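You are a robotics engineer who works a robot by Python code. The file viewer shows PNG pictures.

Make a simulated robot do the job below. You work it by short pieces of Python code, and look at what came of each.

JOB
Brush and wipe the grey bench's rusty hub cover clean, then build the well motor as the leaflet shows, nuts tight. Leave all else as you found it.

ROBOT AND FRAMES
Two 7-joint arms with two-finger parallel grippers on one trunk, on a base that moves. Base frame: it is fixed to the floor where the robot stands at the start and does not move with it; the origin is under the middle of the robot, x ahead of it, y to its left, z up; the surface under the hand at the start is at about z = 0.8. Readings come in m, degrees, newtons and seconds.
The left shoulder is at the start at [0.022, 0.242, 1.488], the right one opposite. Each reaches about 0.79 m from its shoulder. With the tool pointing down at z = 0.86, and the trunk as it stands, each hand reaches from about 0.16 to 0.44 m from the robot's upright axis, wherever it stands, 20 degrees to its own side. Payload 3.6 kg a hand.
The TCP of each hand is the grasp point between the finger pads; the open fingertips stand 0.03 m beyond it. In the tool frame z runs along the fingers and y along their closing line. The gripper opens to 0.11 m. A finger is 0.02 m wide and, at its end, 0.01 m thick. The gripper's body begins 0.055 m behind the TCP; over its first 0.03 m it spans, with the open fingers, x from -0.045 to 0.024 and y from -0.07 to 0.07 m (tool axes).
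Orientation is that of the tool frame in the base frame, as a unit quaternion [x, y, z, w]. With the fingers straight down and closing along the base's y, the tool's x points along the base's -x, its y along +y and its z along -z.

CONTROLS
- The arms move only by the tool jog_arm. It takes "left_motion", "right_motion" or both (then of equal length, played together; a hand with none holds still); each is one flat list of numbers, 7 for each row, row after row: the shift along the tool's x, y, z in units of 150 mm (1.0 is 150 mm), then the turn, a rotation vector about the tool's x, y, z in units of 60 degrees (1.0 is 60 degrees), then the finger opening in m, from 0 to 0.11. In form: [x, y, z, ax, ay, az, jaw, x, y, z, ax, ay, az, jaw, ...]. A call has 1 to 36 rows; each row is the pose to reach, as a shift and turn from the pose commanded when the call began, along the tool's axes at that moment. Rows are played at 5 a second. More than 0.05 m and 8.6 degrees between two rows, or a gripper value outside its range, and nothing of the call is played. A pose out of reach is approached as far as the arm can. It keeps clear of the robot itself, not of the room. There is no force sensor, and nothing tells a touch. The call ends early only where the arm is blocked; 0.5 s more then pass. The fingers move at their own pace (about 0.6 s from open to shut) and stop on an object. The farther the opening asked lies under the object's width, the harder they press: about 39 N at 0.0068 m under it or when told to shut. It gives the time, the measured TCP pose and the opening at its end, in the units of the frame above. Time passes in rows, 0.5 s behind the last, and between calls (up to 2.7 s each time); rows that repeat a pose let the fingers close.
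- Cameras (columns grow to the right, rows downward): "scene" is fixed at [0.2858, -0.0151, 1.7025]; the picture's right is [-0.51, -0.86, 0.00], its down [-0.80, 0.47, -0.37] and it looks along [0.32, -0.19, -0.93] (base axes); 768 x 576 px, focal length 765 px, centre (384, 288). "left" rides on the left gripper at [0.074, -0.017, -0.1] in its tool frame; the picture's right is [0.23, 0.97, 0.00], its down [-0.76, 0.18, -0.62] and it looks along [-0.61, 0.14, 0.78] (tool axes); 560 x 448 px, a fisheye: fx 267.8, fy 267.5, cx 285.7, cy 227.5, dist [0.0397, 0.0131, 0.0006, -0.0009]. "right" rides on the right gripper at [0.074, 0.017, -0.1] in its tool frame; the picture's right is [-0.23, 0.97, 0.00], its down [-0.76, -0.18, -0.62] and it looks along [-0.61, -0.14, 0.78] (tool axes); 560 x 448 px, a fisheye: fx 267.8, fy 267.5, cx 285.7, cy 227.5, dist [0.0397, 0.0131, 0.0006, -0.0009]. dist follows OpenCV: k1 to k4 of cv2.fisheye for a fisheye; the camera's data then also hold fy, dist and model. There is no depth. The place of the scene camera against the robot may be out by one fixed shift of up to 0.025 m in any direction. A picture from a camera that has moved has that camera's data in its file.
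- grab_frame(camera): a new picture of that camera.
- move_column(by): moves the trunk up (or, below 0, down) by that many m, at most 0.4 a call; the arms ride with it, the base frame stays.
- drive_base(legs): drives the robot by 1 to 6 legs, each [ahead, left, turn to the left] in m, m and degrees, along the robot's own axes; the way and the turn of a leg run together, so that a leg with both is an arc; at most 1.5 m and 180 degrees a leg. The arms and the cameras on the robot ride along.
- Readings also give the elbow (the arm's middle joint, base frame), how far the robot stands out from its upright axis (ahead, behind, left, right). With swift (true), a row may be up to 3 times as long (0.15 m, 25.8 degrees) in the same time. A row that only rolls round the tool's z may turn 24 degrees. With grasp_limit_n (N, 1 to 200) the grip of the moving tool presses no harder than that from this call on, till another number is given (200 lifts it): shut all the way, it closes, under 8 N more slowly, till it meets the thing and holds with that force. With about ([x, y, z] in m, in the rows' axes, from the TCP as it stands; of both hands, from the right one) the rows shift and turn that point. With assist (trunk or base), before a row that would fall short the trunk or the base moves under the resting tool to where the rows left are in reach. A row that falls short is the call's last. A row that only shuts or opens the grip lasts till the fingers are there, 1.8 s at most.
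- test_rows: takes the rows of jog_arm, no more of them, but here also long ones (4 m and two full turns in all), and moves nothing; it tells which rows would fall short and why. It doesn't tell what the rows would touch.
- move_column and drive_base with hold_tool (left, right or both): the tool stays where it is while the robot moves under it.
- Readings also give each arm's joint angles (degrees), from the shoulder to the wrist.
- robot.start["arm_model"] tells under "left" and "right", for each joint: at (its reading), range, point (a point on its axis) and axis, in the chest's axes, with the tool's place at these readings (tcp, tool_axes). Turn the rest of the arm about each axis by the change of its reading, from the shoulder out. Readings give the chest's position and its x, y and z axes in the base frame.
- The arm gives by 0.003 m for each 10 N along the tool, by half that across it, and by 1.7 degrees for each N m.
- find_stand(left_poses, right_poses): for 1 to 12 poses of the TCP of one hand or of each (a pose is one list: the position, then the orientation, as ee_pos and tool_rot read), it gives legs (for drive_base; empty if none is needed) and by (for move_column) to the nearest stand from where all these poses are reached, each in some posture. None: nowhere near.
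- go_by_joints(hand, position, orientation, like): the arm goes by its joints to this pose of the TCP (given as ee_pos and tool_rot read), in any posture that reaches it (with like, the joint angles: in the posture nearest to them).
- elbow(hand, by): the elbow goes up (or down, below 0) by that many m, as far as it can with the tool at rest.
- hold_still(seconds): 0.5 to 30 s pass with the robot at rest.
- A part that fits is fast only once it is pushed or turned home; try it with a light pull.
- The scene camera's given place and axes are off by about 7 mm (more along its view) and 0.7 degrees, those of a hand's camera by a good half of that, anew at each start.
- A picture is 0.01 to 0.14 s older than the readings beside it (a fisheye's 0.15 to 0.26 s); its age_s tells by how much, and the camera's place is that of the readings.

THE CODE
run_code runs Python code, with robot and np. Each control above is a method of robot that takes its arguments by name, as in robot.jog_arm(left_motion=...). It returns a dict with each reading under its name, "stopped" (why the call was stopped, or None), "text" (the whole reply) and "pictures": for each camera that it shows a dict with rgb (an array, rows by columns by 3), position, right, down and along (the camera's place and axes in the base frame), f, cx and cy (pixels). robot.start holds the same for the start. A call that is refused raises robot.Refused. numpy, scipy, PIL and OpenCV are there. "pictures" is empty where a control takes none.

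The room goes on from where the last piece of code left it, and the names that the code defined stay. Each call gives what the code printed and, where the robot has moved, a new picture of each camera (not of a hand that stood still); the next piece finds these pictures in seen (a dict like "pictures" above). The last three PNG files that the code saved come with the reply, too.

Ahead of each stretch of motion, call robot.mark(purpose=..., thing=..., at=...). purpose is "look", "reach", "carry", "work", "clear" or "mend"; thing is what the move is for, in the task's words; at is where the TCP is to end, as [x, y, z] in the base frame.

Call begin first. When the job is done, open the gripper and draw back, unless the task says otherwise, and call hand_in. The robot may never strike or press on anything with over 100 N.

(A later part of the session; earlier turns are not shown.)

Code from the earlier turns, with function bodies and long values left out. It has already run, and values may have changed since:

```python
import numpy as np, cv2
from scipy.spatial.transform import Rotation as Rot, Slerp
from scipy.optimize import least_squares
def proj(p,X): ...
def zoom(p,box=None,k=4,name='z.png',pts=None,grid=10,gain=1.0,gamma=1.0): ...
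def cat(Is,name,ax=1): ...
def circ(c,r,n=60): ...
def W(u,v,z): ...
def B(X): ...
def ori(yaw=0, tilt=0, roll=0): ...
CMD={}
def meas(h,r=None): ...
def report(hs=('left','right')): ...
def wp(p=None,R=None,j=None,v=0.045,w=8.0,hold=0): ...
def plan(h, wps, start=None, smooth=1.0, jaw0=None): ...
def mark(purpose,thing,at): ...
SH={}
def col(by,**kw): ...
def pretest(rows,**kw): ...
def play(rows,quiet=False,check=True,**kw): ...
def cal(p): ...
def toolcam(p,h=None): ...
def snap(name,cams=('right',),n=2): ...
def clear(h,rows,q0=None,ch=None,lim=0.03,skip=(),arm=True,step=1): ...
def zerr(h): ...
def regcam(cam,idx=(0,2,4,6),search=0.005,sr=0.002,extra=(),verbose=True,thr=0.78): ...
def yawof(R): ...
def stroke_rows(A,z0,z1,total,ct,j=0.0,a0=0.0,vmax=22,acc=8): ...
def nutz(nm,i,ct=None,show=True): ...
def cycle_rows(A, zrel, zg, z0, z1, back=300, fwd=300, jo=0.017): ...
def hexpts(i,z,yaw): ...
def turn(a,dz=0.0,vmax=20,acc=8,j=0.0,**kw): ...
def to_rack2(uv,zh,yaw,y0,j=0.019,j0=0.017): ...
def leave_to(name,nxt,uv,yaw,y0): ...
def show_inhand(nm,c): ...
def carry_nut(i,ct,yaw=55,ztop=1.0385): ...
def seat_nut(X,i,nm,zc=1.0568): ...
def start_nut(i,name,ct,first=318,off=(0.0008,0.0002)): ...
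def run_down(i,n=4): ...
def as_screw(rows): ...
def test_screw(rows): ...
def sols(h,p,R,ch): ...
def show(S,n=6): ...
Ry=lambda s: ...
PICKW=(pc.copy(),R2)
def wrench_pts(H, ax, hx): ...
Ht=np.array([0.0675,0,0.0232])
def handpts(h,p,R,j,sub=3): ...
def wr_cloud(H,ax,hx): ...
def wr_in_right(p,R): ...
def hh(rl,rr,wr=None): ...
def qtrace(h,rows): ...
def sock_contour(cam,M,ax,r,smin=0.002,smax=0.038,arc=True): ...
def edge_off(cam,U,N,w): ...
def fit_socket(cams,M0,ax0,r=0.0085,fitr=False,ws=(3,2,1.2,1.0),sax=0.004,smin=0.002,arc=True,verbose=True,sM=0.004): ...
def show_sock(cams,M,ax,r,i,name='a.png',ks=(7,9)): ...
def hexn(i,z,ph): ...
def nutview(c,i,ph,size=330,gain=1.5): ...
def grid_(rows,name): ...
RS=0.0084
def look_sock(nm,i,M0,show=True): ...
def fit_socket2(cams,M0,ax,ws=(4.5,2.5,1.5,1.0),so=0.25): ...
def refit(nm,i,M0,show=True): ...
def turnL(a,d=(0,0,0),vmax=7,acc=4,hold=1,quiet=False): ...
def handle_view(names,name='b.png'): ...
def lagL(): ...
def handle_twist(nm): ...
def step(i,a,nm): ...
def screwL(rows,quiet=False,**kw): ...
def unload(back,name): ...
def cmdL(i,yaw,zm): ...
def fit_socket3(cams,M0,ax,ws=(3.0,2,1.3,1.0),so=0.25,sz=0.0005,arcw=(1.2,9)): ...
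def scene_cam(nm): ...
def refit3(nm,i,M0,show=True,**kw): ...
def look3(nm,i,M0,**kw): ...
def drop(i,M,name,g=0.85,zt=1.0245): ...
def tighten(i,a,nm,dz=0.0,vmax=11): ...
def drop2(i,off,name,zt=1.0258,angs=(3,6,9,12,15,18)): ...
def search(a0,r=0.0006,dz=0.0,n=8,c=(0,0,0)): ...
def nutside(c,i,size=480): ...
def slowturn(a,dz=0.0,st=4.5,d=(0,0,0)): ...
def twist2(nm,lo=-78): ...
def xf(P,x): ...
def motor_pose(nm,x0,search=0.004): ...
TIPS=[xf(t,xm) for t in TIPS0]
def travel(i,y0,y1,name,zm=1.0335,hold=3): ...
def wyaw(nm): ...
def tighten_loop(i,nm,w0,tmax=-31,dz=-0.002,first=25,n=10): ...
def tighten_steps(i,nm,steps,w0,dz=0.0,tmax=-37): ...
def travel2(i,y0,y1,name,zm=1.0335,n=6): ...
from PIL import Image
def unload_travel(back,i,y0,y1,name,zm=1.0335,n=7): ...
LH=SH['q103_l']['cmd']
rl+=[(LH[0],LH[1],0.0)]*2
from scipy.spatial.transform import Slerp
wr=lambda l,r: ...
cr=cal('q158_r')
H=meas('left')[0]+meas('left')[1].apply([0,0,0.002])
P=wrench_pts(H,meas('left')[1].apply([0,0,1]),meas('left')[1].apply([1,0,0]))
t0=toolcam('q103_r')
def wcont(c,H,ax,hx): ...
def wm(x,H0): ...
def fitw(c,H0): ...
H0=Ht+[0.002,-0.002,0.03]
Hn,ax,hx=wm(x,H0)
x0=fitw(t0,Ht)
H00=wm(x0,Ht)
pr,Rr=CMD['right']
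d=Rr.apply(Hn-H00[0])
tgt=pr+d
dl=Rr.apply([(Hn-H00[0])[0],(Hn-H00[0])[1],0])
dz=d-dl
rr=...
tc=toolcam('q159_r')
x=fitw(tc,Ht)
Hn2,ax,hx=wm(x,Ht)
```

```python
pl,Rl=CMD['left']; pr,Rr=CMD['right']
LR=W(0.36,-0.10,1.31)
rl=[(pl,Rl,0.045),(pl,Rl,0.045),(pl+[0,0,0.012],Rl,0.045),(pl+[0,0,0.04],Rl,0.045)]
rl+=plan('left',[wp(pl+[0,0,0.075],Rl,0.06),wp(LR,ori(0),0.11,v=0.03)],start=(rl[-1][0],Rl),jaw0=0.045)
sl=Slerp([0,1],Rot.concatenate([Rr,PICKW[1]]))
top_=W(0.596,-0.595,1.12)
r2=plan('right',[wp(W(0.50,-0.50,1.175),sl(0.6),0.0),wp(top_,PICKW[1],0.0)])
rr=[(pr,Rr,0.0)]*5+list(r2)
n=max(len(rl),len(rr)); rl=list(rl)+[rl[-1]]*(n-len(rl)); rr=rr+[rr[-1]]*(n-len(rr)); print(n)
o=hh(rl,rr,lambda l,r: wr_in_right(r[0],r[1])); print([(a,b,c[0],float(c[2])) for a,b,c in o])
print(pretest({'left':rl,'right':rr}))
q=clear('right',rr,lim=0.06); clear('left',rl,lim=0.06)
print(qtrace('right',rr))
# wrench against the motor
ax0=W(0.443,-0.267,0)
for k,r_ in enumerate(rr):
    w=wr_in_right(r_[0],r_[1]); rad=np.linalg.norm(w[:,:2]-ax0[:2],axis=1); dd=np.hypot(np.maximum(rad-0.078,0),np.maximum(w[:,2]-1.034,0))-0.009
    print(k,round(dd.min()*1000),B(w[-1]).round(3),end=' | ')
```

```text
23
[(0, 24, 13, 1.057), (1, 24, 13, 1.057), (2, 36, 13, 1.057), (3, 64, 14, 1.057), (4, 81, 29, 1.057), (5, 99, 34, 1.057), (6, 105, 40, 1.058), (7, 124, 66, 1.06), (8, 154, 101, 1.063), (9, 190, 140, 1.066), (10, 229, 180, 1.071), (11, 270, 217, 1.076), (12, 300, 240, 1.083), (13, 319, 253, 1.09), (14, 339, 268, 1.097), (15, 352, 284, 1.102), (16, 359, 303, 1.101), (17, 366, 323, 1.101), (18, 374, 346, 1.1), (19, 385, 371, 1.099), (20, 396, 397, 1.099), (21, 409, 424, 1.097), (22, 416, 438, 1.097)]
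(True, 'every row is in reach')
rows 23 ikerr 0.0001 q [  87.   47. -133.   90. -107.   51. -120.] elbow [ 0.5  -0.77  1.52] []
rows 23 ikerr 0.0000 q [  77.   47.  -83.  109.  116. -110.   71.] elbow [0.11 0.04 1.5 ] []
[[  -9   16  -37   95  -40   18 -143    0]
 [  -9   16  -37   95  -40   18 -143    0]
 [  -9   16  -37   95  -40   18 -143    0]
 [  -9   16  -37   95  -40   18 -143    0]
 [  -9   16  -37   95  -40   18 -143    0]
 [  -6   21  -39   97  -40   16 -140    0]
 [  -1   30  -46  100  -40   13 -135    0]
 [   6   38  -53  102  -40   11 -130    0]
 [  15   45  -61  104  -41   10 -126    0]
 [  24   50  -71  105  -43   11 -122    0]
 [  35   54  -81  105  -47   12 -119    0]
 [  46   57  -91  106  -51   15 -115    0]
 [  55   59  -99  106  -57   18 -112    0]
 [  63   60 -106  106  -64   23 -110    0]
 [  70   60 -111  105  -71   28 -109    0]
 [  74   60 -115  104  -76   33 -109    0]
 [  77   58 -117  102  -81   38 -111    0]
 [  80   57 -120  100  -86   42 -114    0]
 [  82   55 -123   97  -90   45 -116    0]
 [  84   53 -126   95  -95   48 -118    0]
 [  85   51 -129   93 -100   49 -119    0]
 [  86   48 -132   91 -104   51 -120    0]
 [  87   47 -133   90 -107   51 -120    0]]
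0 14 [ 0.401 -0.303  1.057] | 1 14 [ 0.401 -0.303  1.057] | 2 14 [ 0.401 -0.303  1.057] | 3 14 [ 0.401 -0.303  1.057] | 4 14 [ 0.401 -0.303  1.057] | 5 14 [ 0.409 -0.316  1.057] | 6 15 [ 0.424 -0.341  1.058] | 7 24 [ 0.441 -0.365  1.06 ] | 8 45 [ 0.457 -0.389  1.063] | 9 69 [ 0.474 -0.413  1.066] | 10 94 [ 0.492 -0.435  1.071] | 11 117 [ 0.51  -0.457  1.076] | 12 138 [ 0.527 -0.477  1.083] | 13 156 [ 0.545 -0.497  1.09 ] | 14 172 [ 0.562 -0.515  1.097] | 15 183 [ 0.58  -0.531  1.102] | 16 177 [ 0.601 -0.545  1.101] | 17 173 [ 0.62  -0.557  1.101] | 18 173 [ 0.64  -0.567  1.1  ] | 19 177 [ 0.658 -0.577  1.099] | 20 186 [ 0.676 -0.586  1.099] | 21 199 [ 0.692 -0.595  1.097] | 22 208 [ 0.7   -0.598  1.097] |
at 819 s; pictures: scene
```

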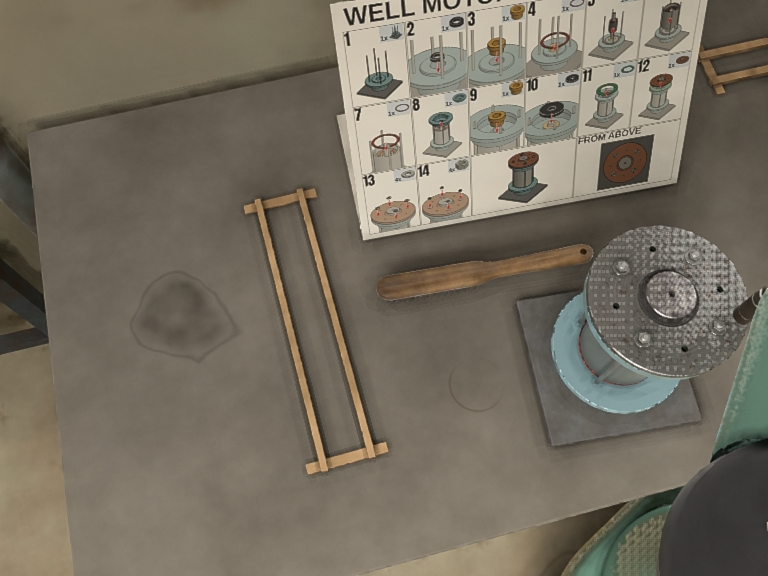

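```python
mark('carry','socket wrench',top_)
r=play({'left':rl,'right':rr})
snap('q160',('left','right','scene'),n=2); tc=toolcam('q160_r'); x=fitw(tc,Ht); Hn2,ax,hx=wm(x,Ht); print('H',Hn2.round(4),np.degrees(x[3:]).round(2))
```

```text
left B [ 0.3603 -0.0998  1.3118] err mm [0.3 0.2 1.8] deg [ 0.21  0.15 -0.44] jaw 0.11 J [77.8, 47.5, -83.5, 109.5, 116.7, -110.1, 70.6] elb [0.105 0.042 1.505]
right B [ 0.5965 -0.5925  1.1212] err mm [0.5 2.5 1.2] deg [ 0.1   0.13 -0.15] jaw 0.0167 J [81.4, 50.4, -124.4, 90.7, -113.1, 57.3, -122.4] elb [ 0.495 -0.786  1.503]
t 825.1 stopped None base [-0.0511, -0.48, 10.1] chest [-0.0497, -0.4768, 1.5504] [-0.664, 0.099]
H [0.0677 0.0001 0.0229] [-0.8   0.78 -0.06]
at 825 s; pictures: scene, right, left
```

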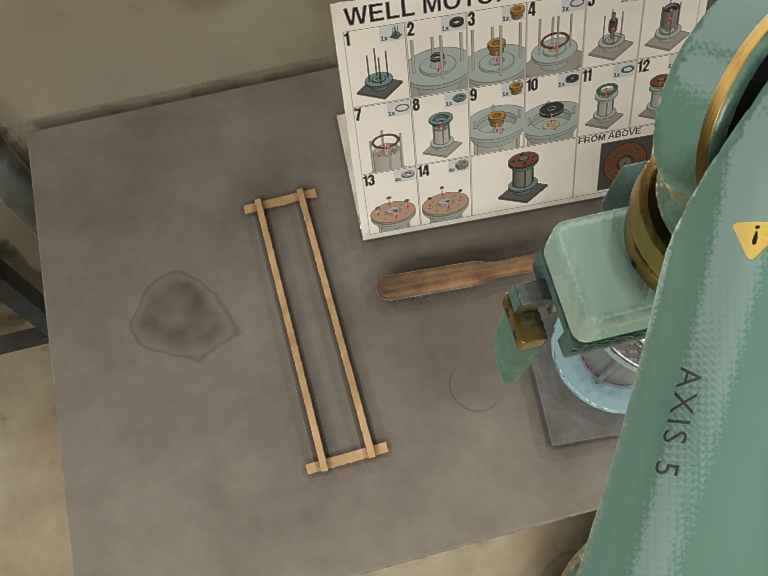

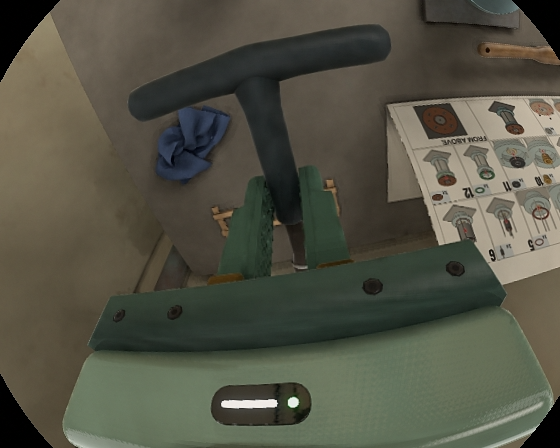

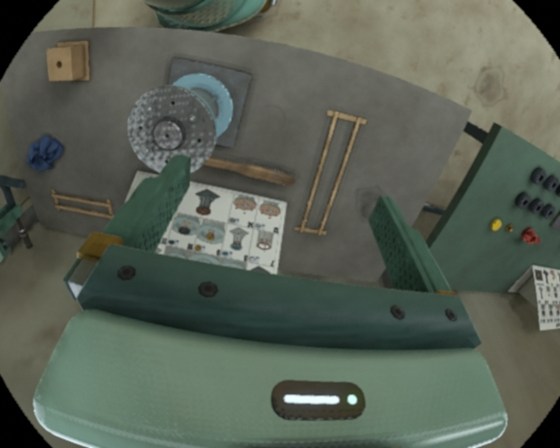

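```python
mark('carry','socket wrench',W(0.596,-0.595,0.96))
col(-0.16); report(('left','right'))
pr,Rr=CMD['right']; tgt=PICKW[0]+[0,0,0.0005]
rr=plan('right',[wp(tgt+[0,0,0.02],PICKW[1],0.0,v=0.035),wp(tgt,PICKW[1],0.0,v=0.008)])
print(len(rr),pretest({'right':rr})); clear('right',rr,lim=0.06)
snap('q161',('right',),n=2); c=cal('q161_r')
Hh=PICKW[0]+PICKW[1].apply(Ht); P=wrench_pts(Hh,PICKW[1].apply([-1,0,0]),PICKW[1].apply([0,1,0])); print(B(Hh))
zoom(c,(60,0,500,330),2.5,'a.png',pts=[proj(c,P[0]),proj(c,P[1])],grid=50,gain=1.4);
```

```text
left B [ 0.3591 -0.0993  1.1516] err mm [0. 0. 0.] deg [0. 0. 0.] jaw 0.11 J [86.5, 48.5, -92.8, 111.7, 116.4, -102.9, 69.1] elb [0.113 0.049 1.371]
right B [ 0.594  -0.5936  0.9606] err mm [0. 0. 0.] deg [0. 0. 0.] jaw 0.0167 J [75.1, 54.3, -112.8, 93.1, -121.1, 64.3, -124.4] elb [ 0.494 -0.804  1.322]
t 827.7 stopped None base [-0.0511, -0.48, 10.1] chest [-0.0407, -0.4749, 1.39] [-0.504, 0.259]
[[0.9844, 0.1736, -0.0266], [-0.1737, 0.9848, 0.0], [0.0262, 0.0046, 0.9996]] [0.466, 0.325, 0.52, 0.553]
left B [ 0.3591 -0.0993  1.1516] err mm [0. 0. 0.] deg [0. 0. 0.] jaw 0.11 J [86.5, 48.5, -92.8, 111.7, 116.4, -102.9, 69.1] elb [0.113 0.049 1.371]
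right B [ 0.594  -0.5936  0.9606] err mm [0. 0. 0.] deg [0. 0. 0.] jaw 0.0167 J [75.1, 54.3, -112.8, 93.1, -121.1, 64.3, -124.4] elb [ 0.494 -0.804  1.322]
t 827.7 stopped None base [-0.0511, -0.48, 10.1] chest [-0.0407, -0.4749, 1.39] [-0.504, 0.259]
7 (True, 'every row is in reach')
rows 7 ikerr 0.0002 q [  58.   40. -110.   66. -114.   49. -129.] elbow [ 0.48 -0.75  1.24] [(2.3, 'fing', 'table', 6)]
[ 0.5286 -0.5932  0.8086]
at 828 s; pictures: scene, right, left, a.png
```

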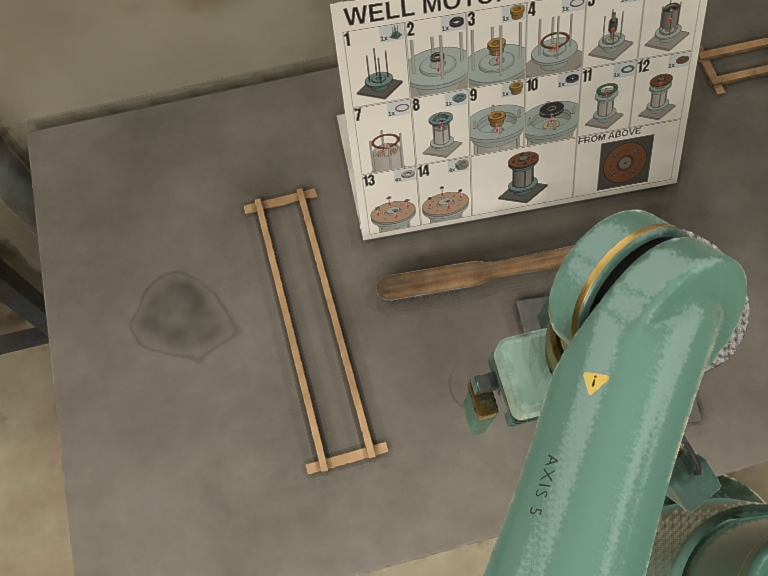

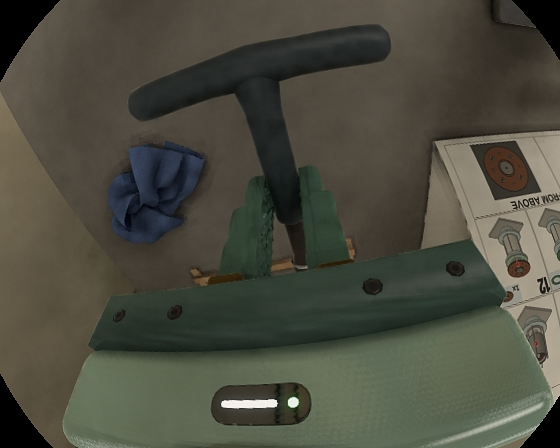

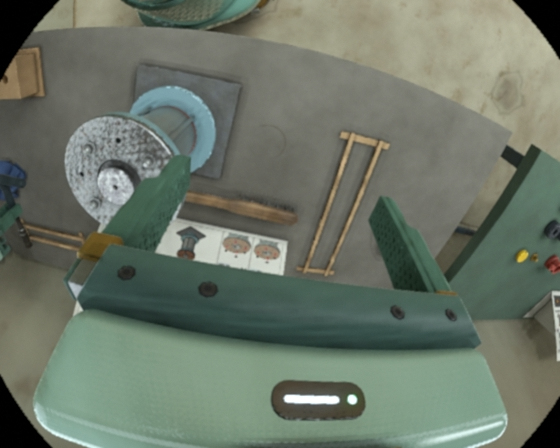

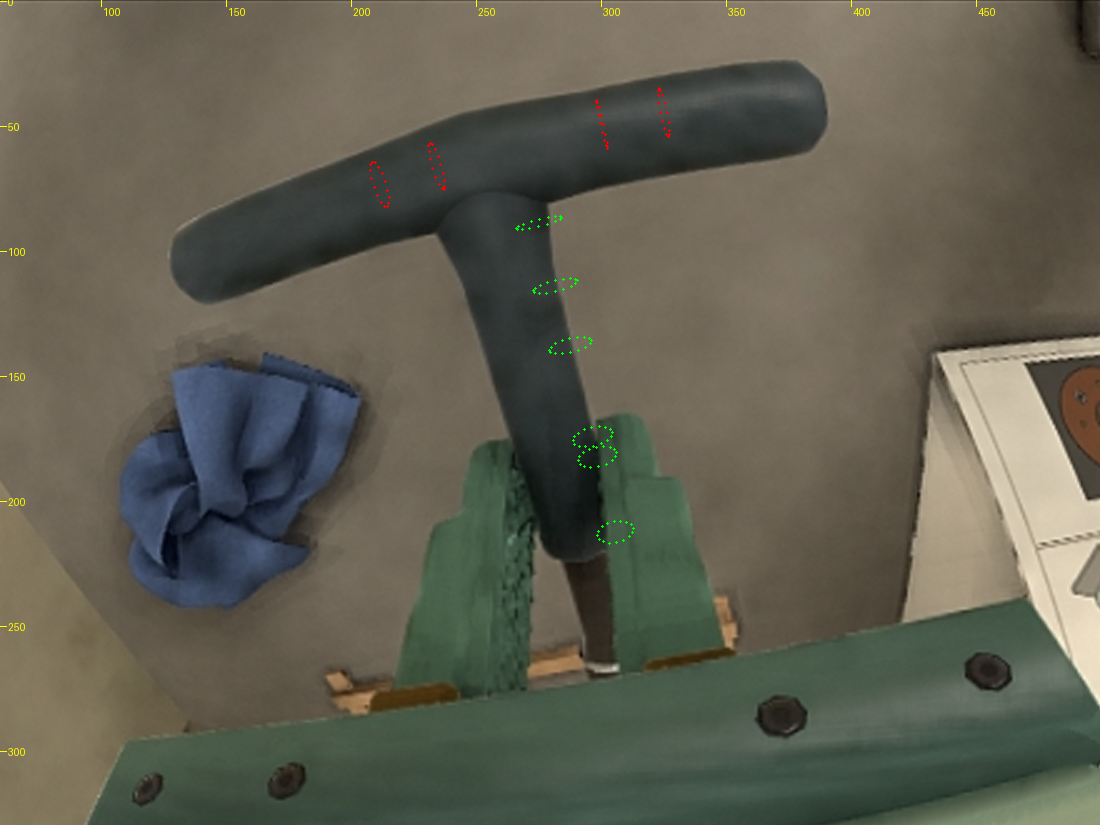

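```python
tgt=PICKW[0].copy()
rr=plan('right',[wp(tgt+[0,0,0.018],PICKW[1],0.0,v=0.035),wp(tgt+[0,0,0.004],PICKW[1],0.0,v=0.012),wp(tgt,PICKW[1],0.0,v=0.004)])
print([round(r_[0][2],4) for r_ in rr])
mark('carry','socket wrench',tgt)
r=play({'right':rr}); print(zerr('right'))
snap('q162',('right',),n=2); tc=toolcam('q162_r'); x=fitw(tc,Ht); Hn2,ax,hx=wm(x,Ht); print('H',Hn2.round(4),np.degrees(x[3:]).round(2))
```

```text
[np.float64(0.9451), np.float64(0.914), np.float64(0.8829), np.float64(0.854), np.float64(0.8399), np.float64(0.8336), np.float64(0.8318)]
right B [ 0.5977 -0.5973  0.8313] err mm [ 1.6 -2.  -0.5] deg [0.   0.   0.42] jaw 0.0167 J [57.6, 40.5, -110.0, 65.8, -114.3, 48.9, -130.0] elb [ 0.48  -0.748  1.238]
t 830.0 stopped None base [-0.0511, -0.48, 10.1] chest [-0.0404, -0.475, 1.3899] [-0.504, 0.259]
-0.5470893270657085
H [ 0.0675 -0.0003  0.0263] [ 1.5   0.7  -0.15]
at 830 s; pictures: scene, right
```

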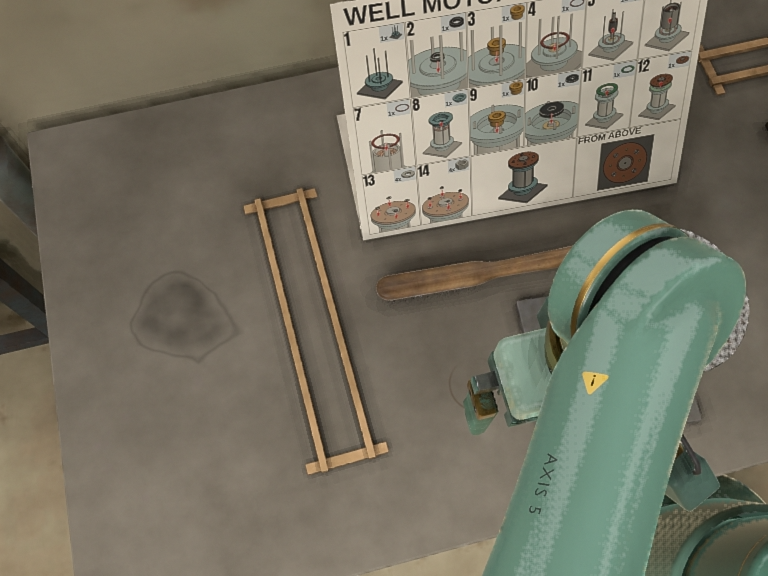

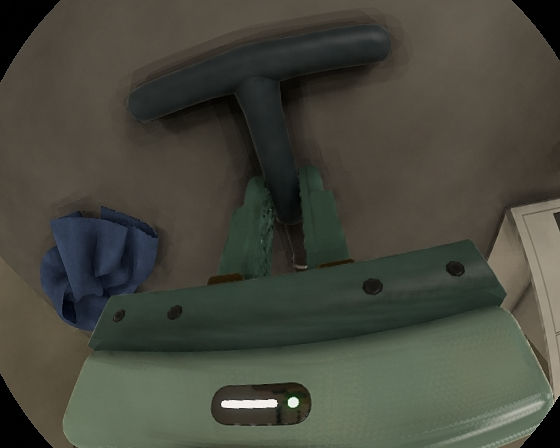

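```python
pr,Rr=CMD['right']; pl,Rl=CMD['left']
rr=[(pr,Rr,0.045),(pr,Rr,0.045),(pr+[0,0,0.008],Rr,0.045)]
RE=W(0.42,-0.64,1.08); LE=W(0.20,0.0,1.15)
rr+=plan('right',[wp(pr+[0,0,0.07],Rr,0.06,v=0.03),wp(RE,Rr,0.11,v=0.04)],start=(rr[-1][0],Rr),jaw0=0.045)
rl=list(plan('left',[wp(LE,Rl,0.11,v=0.025)])); n=len(rr); rl=[(pl,Rl,0.11)]*max(0,n-len(rl))+rl
rr+=[rr[-1]]*(len(rl)-len(rr)+1); rl+=[rl[-1]]
print(len(rl),len(rr),pretest({'left':rl,'right':rr})); clear('right',rr,lim=0.06); clear('left',rl,lim=0.06)
ok=pretest({'left':rl,'right':rr})[0]
if ok:
    mark('clear','socket wrench',RE)
    r=play({'left':rl,'right':rr}); snap('q163',('left','right','scene'),n=3)
```

```text
14 14 (True, 'every row is in reach')
rows 14 ikerr 0.0127 q [ 111.   73. -144.  141. -134.   76. -103.] elbow [ 0.44 -0.89  1.4 ] [(1.8, 'fing', 'table', 0)]
rows 14 ikerr 0.0000 q [  83.   85.  -91.  128.  114. -100.   48.] elbow [-0.08  0.06  1.38] []
left B [ 0.2013 -0.002   1.1492] err mm [ 1.3 -2.  -0.8] deg [ 0.  0. -0.] jaw 0.11 J [82.0, 84.6, -90.8, 128.6, 113.2, -99.4, 48.5] elb [-0.08   0.06   1.382]
right B [ 0.4225 -0.6422  1.0797] err mm [ 2.5 -2.2 -0.3] deg [-0.14  0.21  0.08] jaw 0.11 J [84.3, 79.6, -115.3, 143.8, -142.9, 86.7, -108.8] elb [ 0.421 -0.913  1.368]
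t 833.6 stopped None base [-0.0511, -0.48, 10.1] chest [-0.0408, -0.4749, 1.3899] [-0.504, 0.259]
at 834 s; pictures: scene, right, left
```

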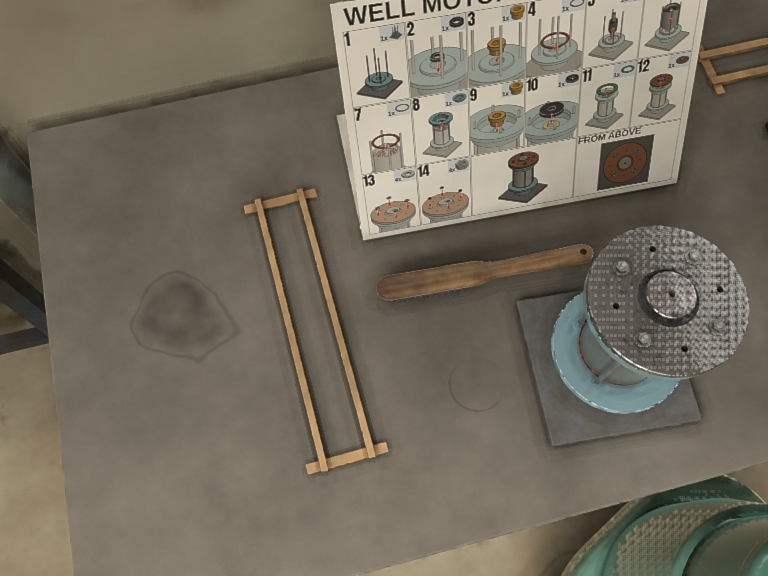

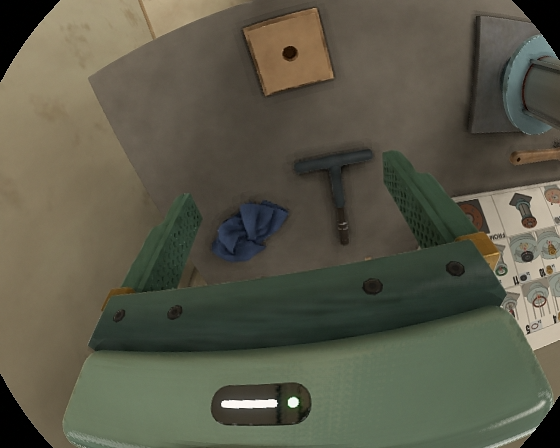

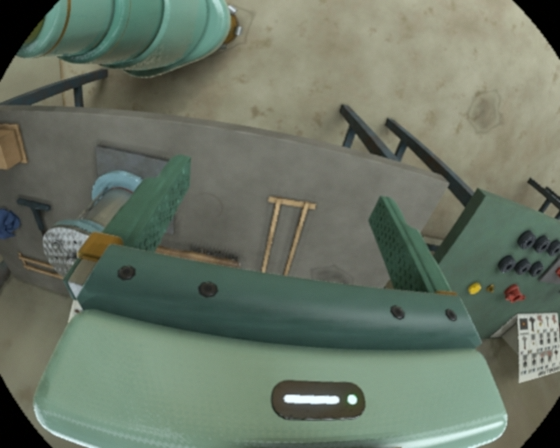

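```python
s0=robot.start['pictures']['scene']['rgb']; s1=SH['q163_s']['rgb']
Image.fromarray(np.hstack([np.asarray(s0,np.uint8),np.clip(np.asarray(s1),0,255).astype(np.uint8)])).save('a.png')
cs=scene_cam('q163'); I1=zoom(cs,(570,210,768,410),3.5,None,grid=50,gain=1.2)
c=cal('q163_r'); Hh=W(0.5295,-0.594,0.809); P=wrench_pts(Hh,PICKW[1].apply([-1,0,0]),PICKW[1].apply([0,1,0]))
I2=zoom(c,(200,110,400,310),3.5,None,pts=[proj(c,P[0]),proj(c,P[1])],grid=50,gain=1.5); cat([I1,I2],'b.png')
Is=[]
for i,nm in ((0,'q153_r'),(1,'q148_r'),(2,'q148_r'),(3,'q148_r')):
    c=regcam(cal(nm),verbose=False); C=np.r_[TIPS[i][:2],1.027]; uv=proj(c,C); s=np.linalg.norm(proj(c,circ(C,0.012,8))-uv,axis=1).max()
    Is.append(zoom(c,(uv[0]-s,uv[1]-s,uv[0]+s,uv[1]+s),165/s,None,pts=[proj(c,circ(np.r_[TIPS[i][:2],1.0281],0.0054,18)),proj(c,circ(np.r_[TIPS[i][:2],1.0233],0.008,24))],grid=100,gain=1.5).resize((330,330)))
cat(Is,'c.png');
```

```text
at 834 s; pictures: a.png, b.png, c.png
```

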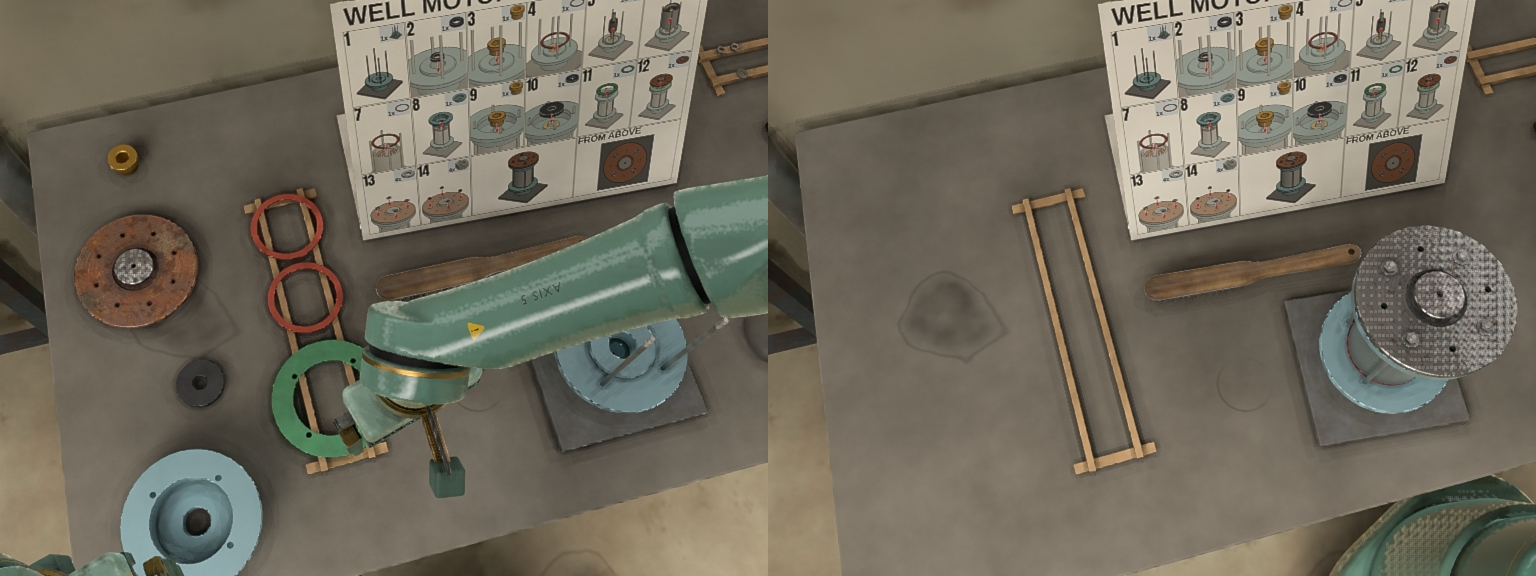

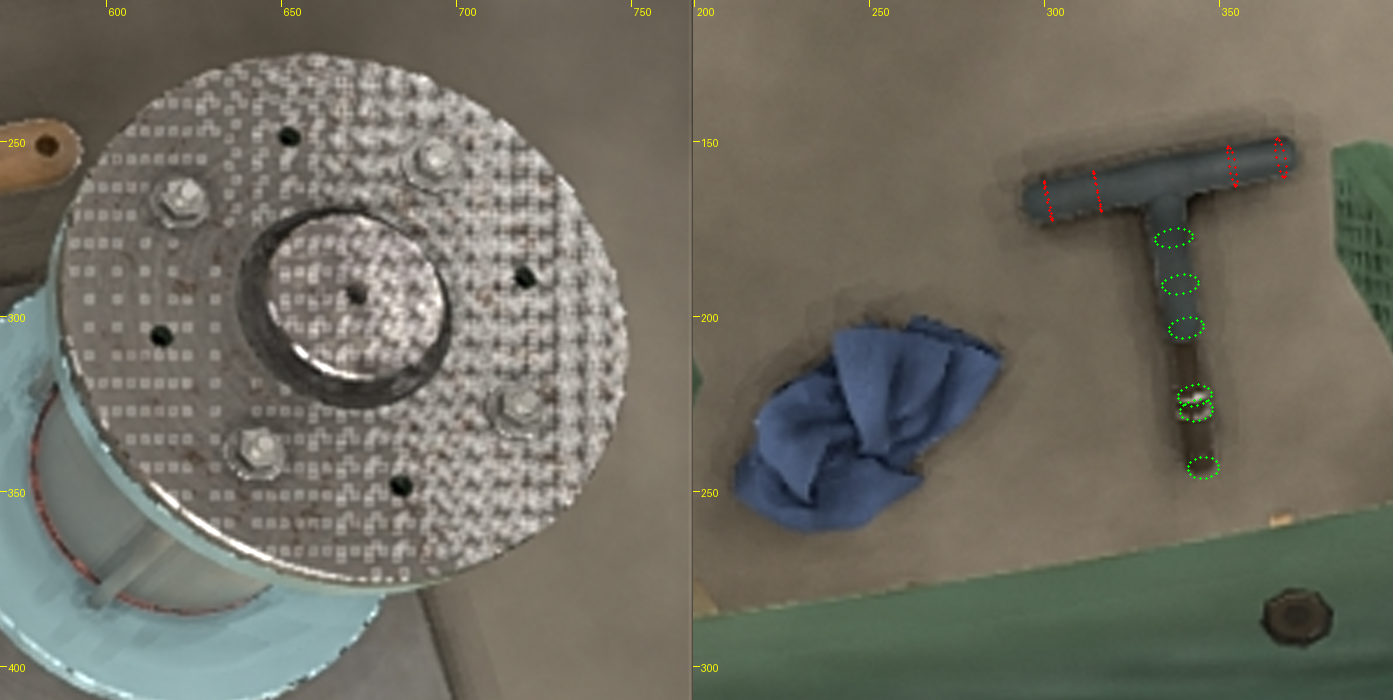

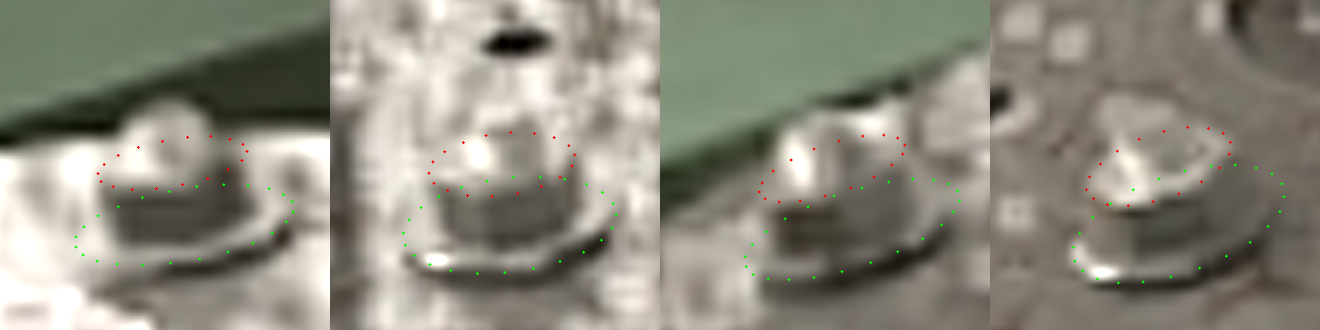

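Request:
hand_in()

```text
Handed in.
```

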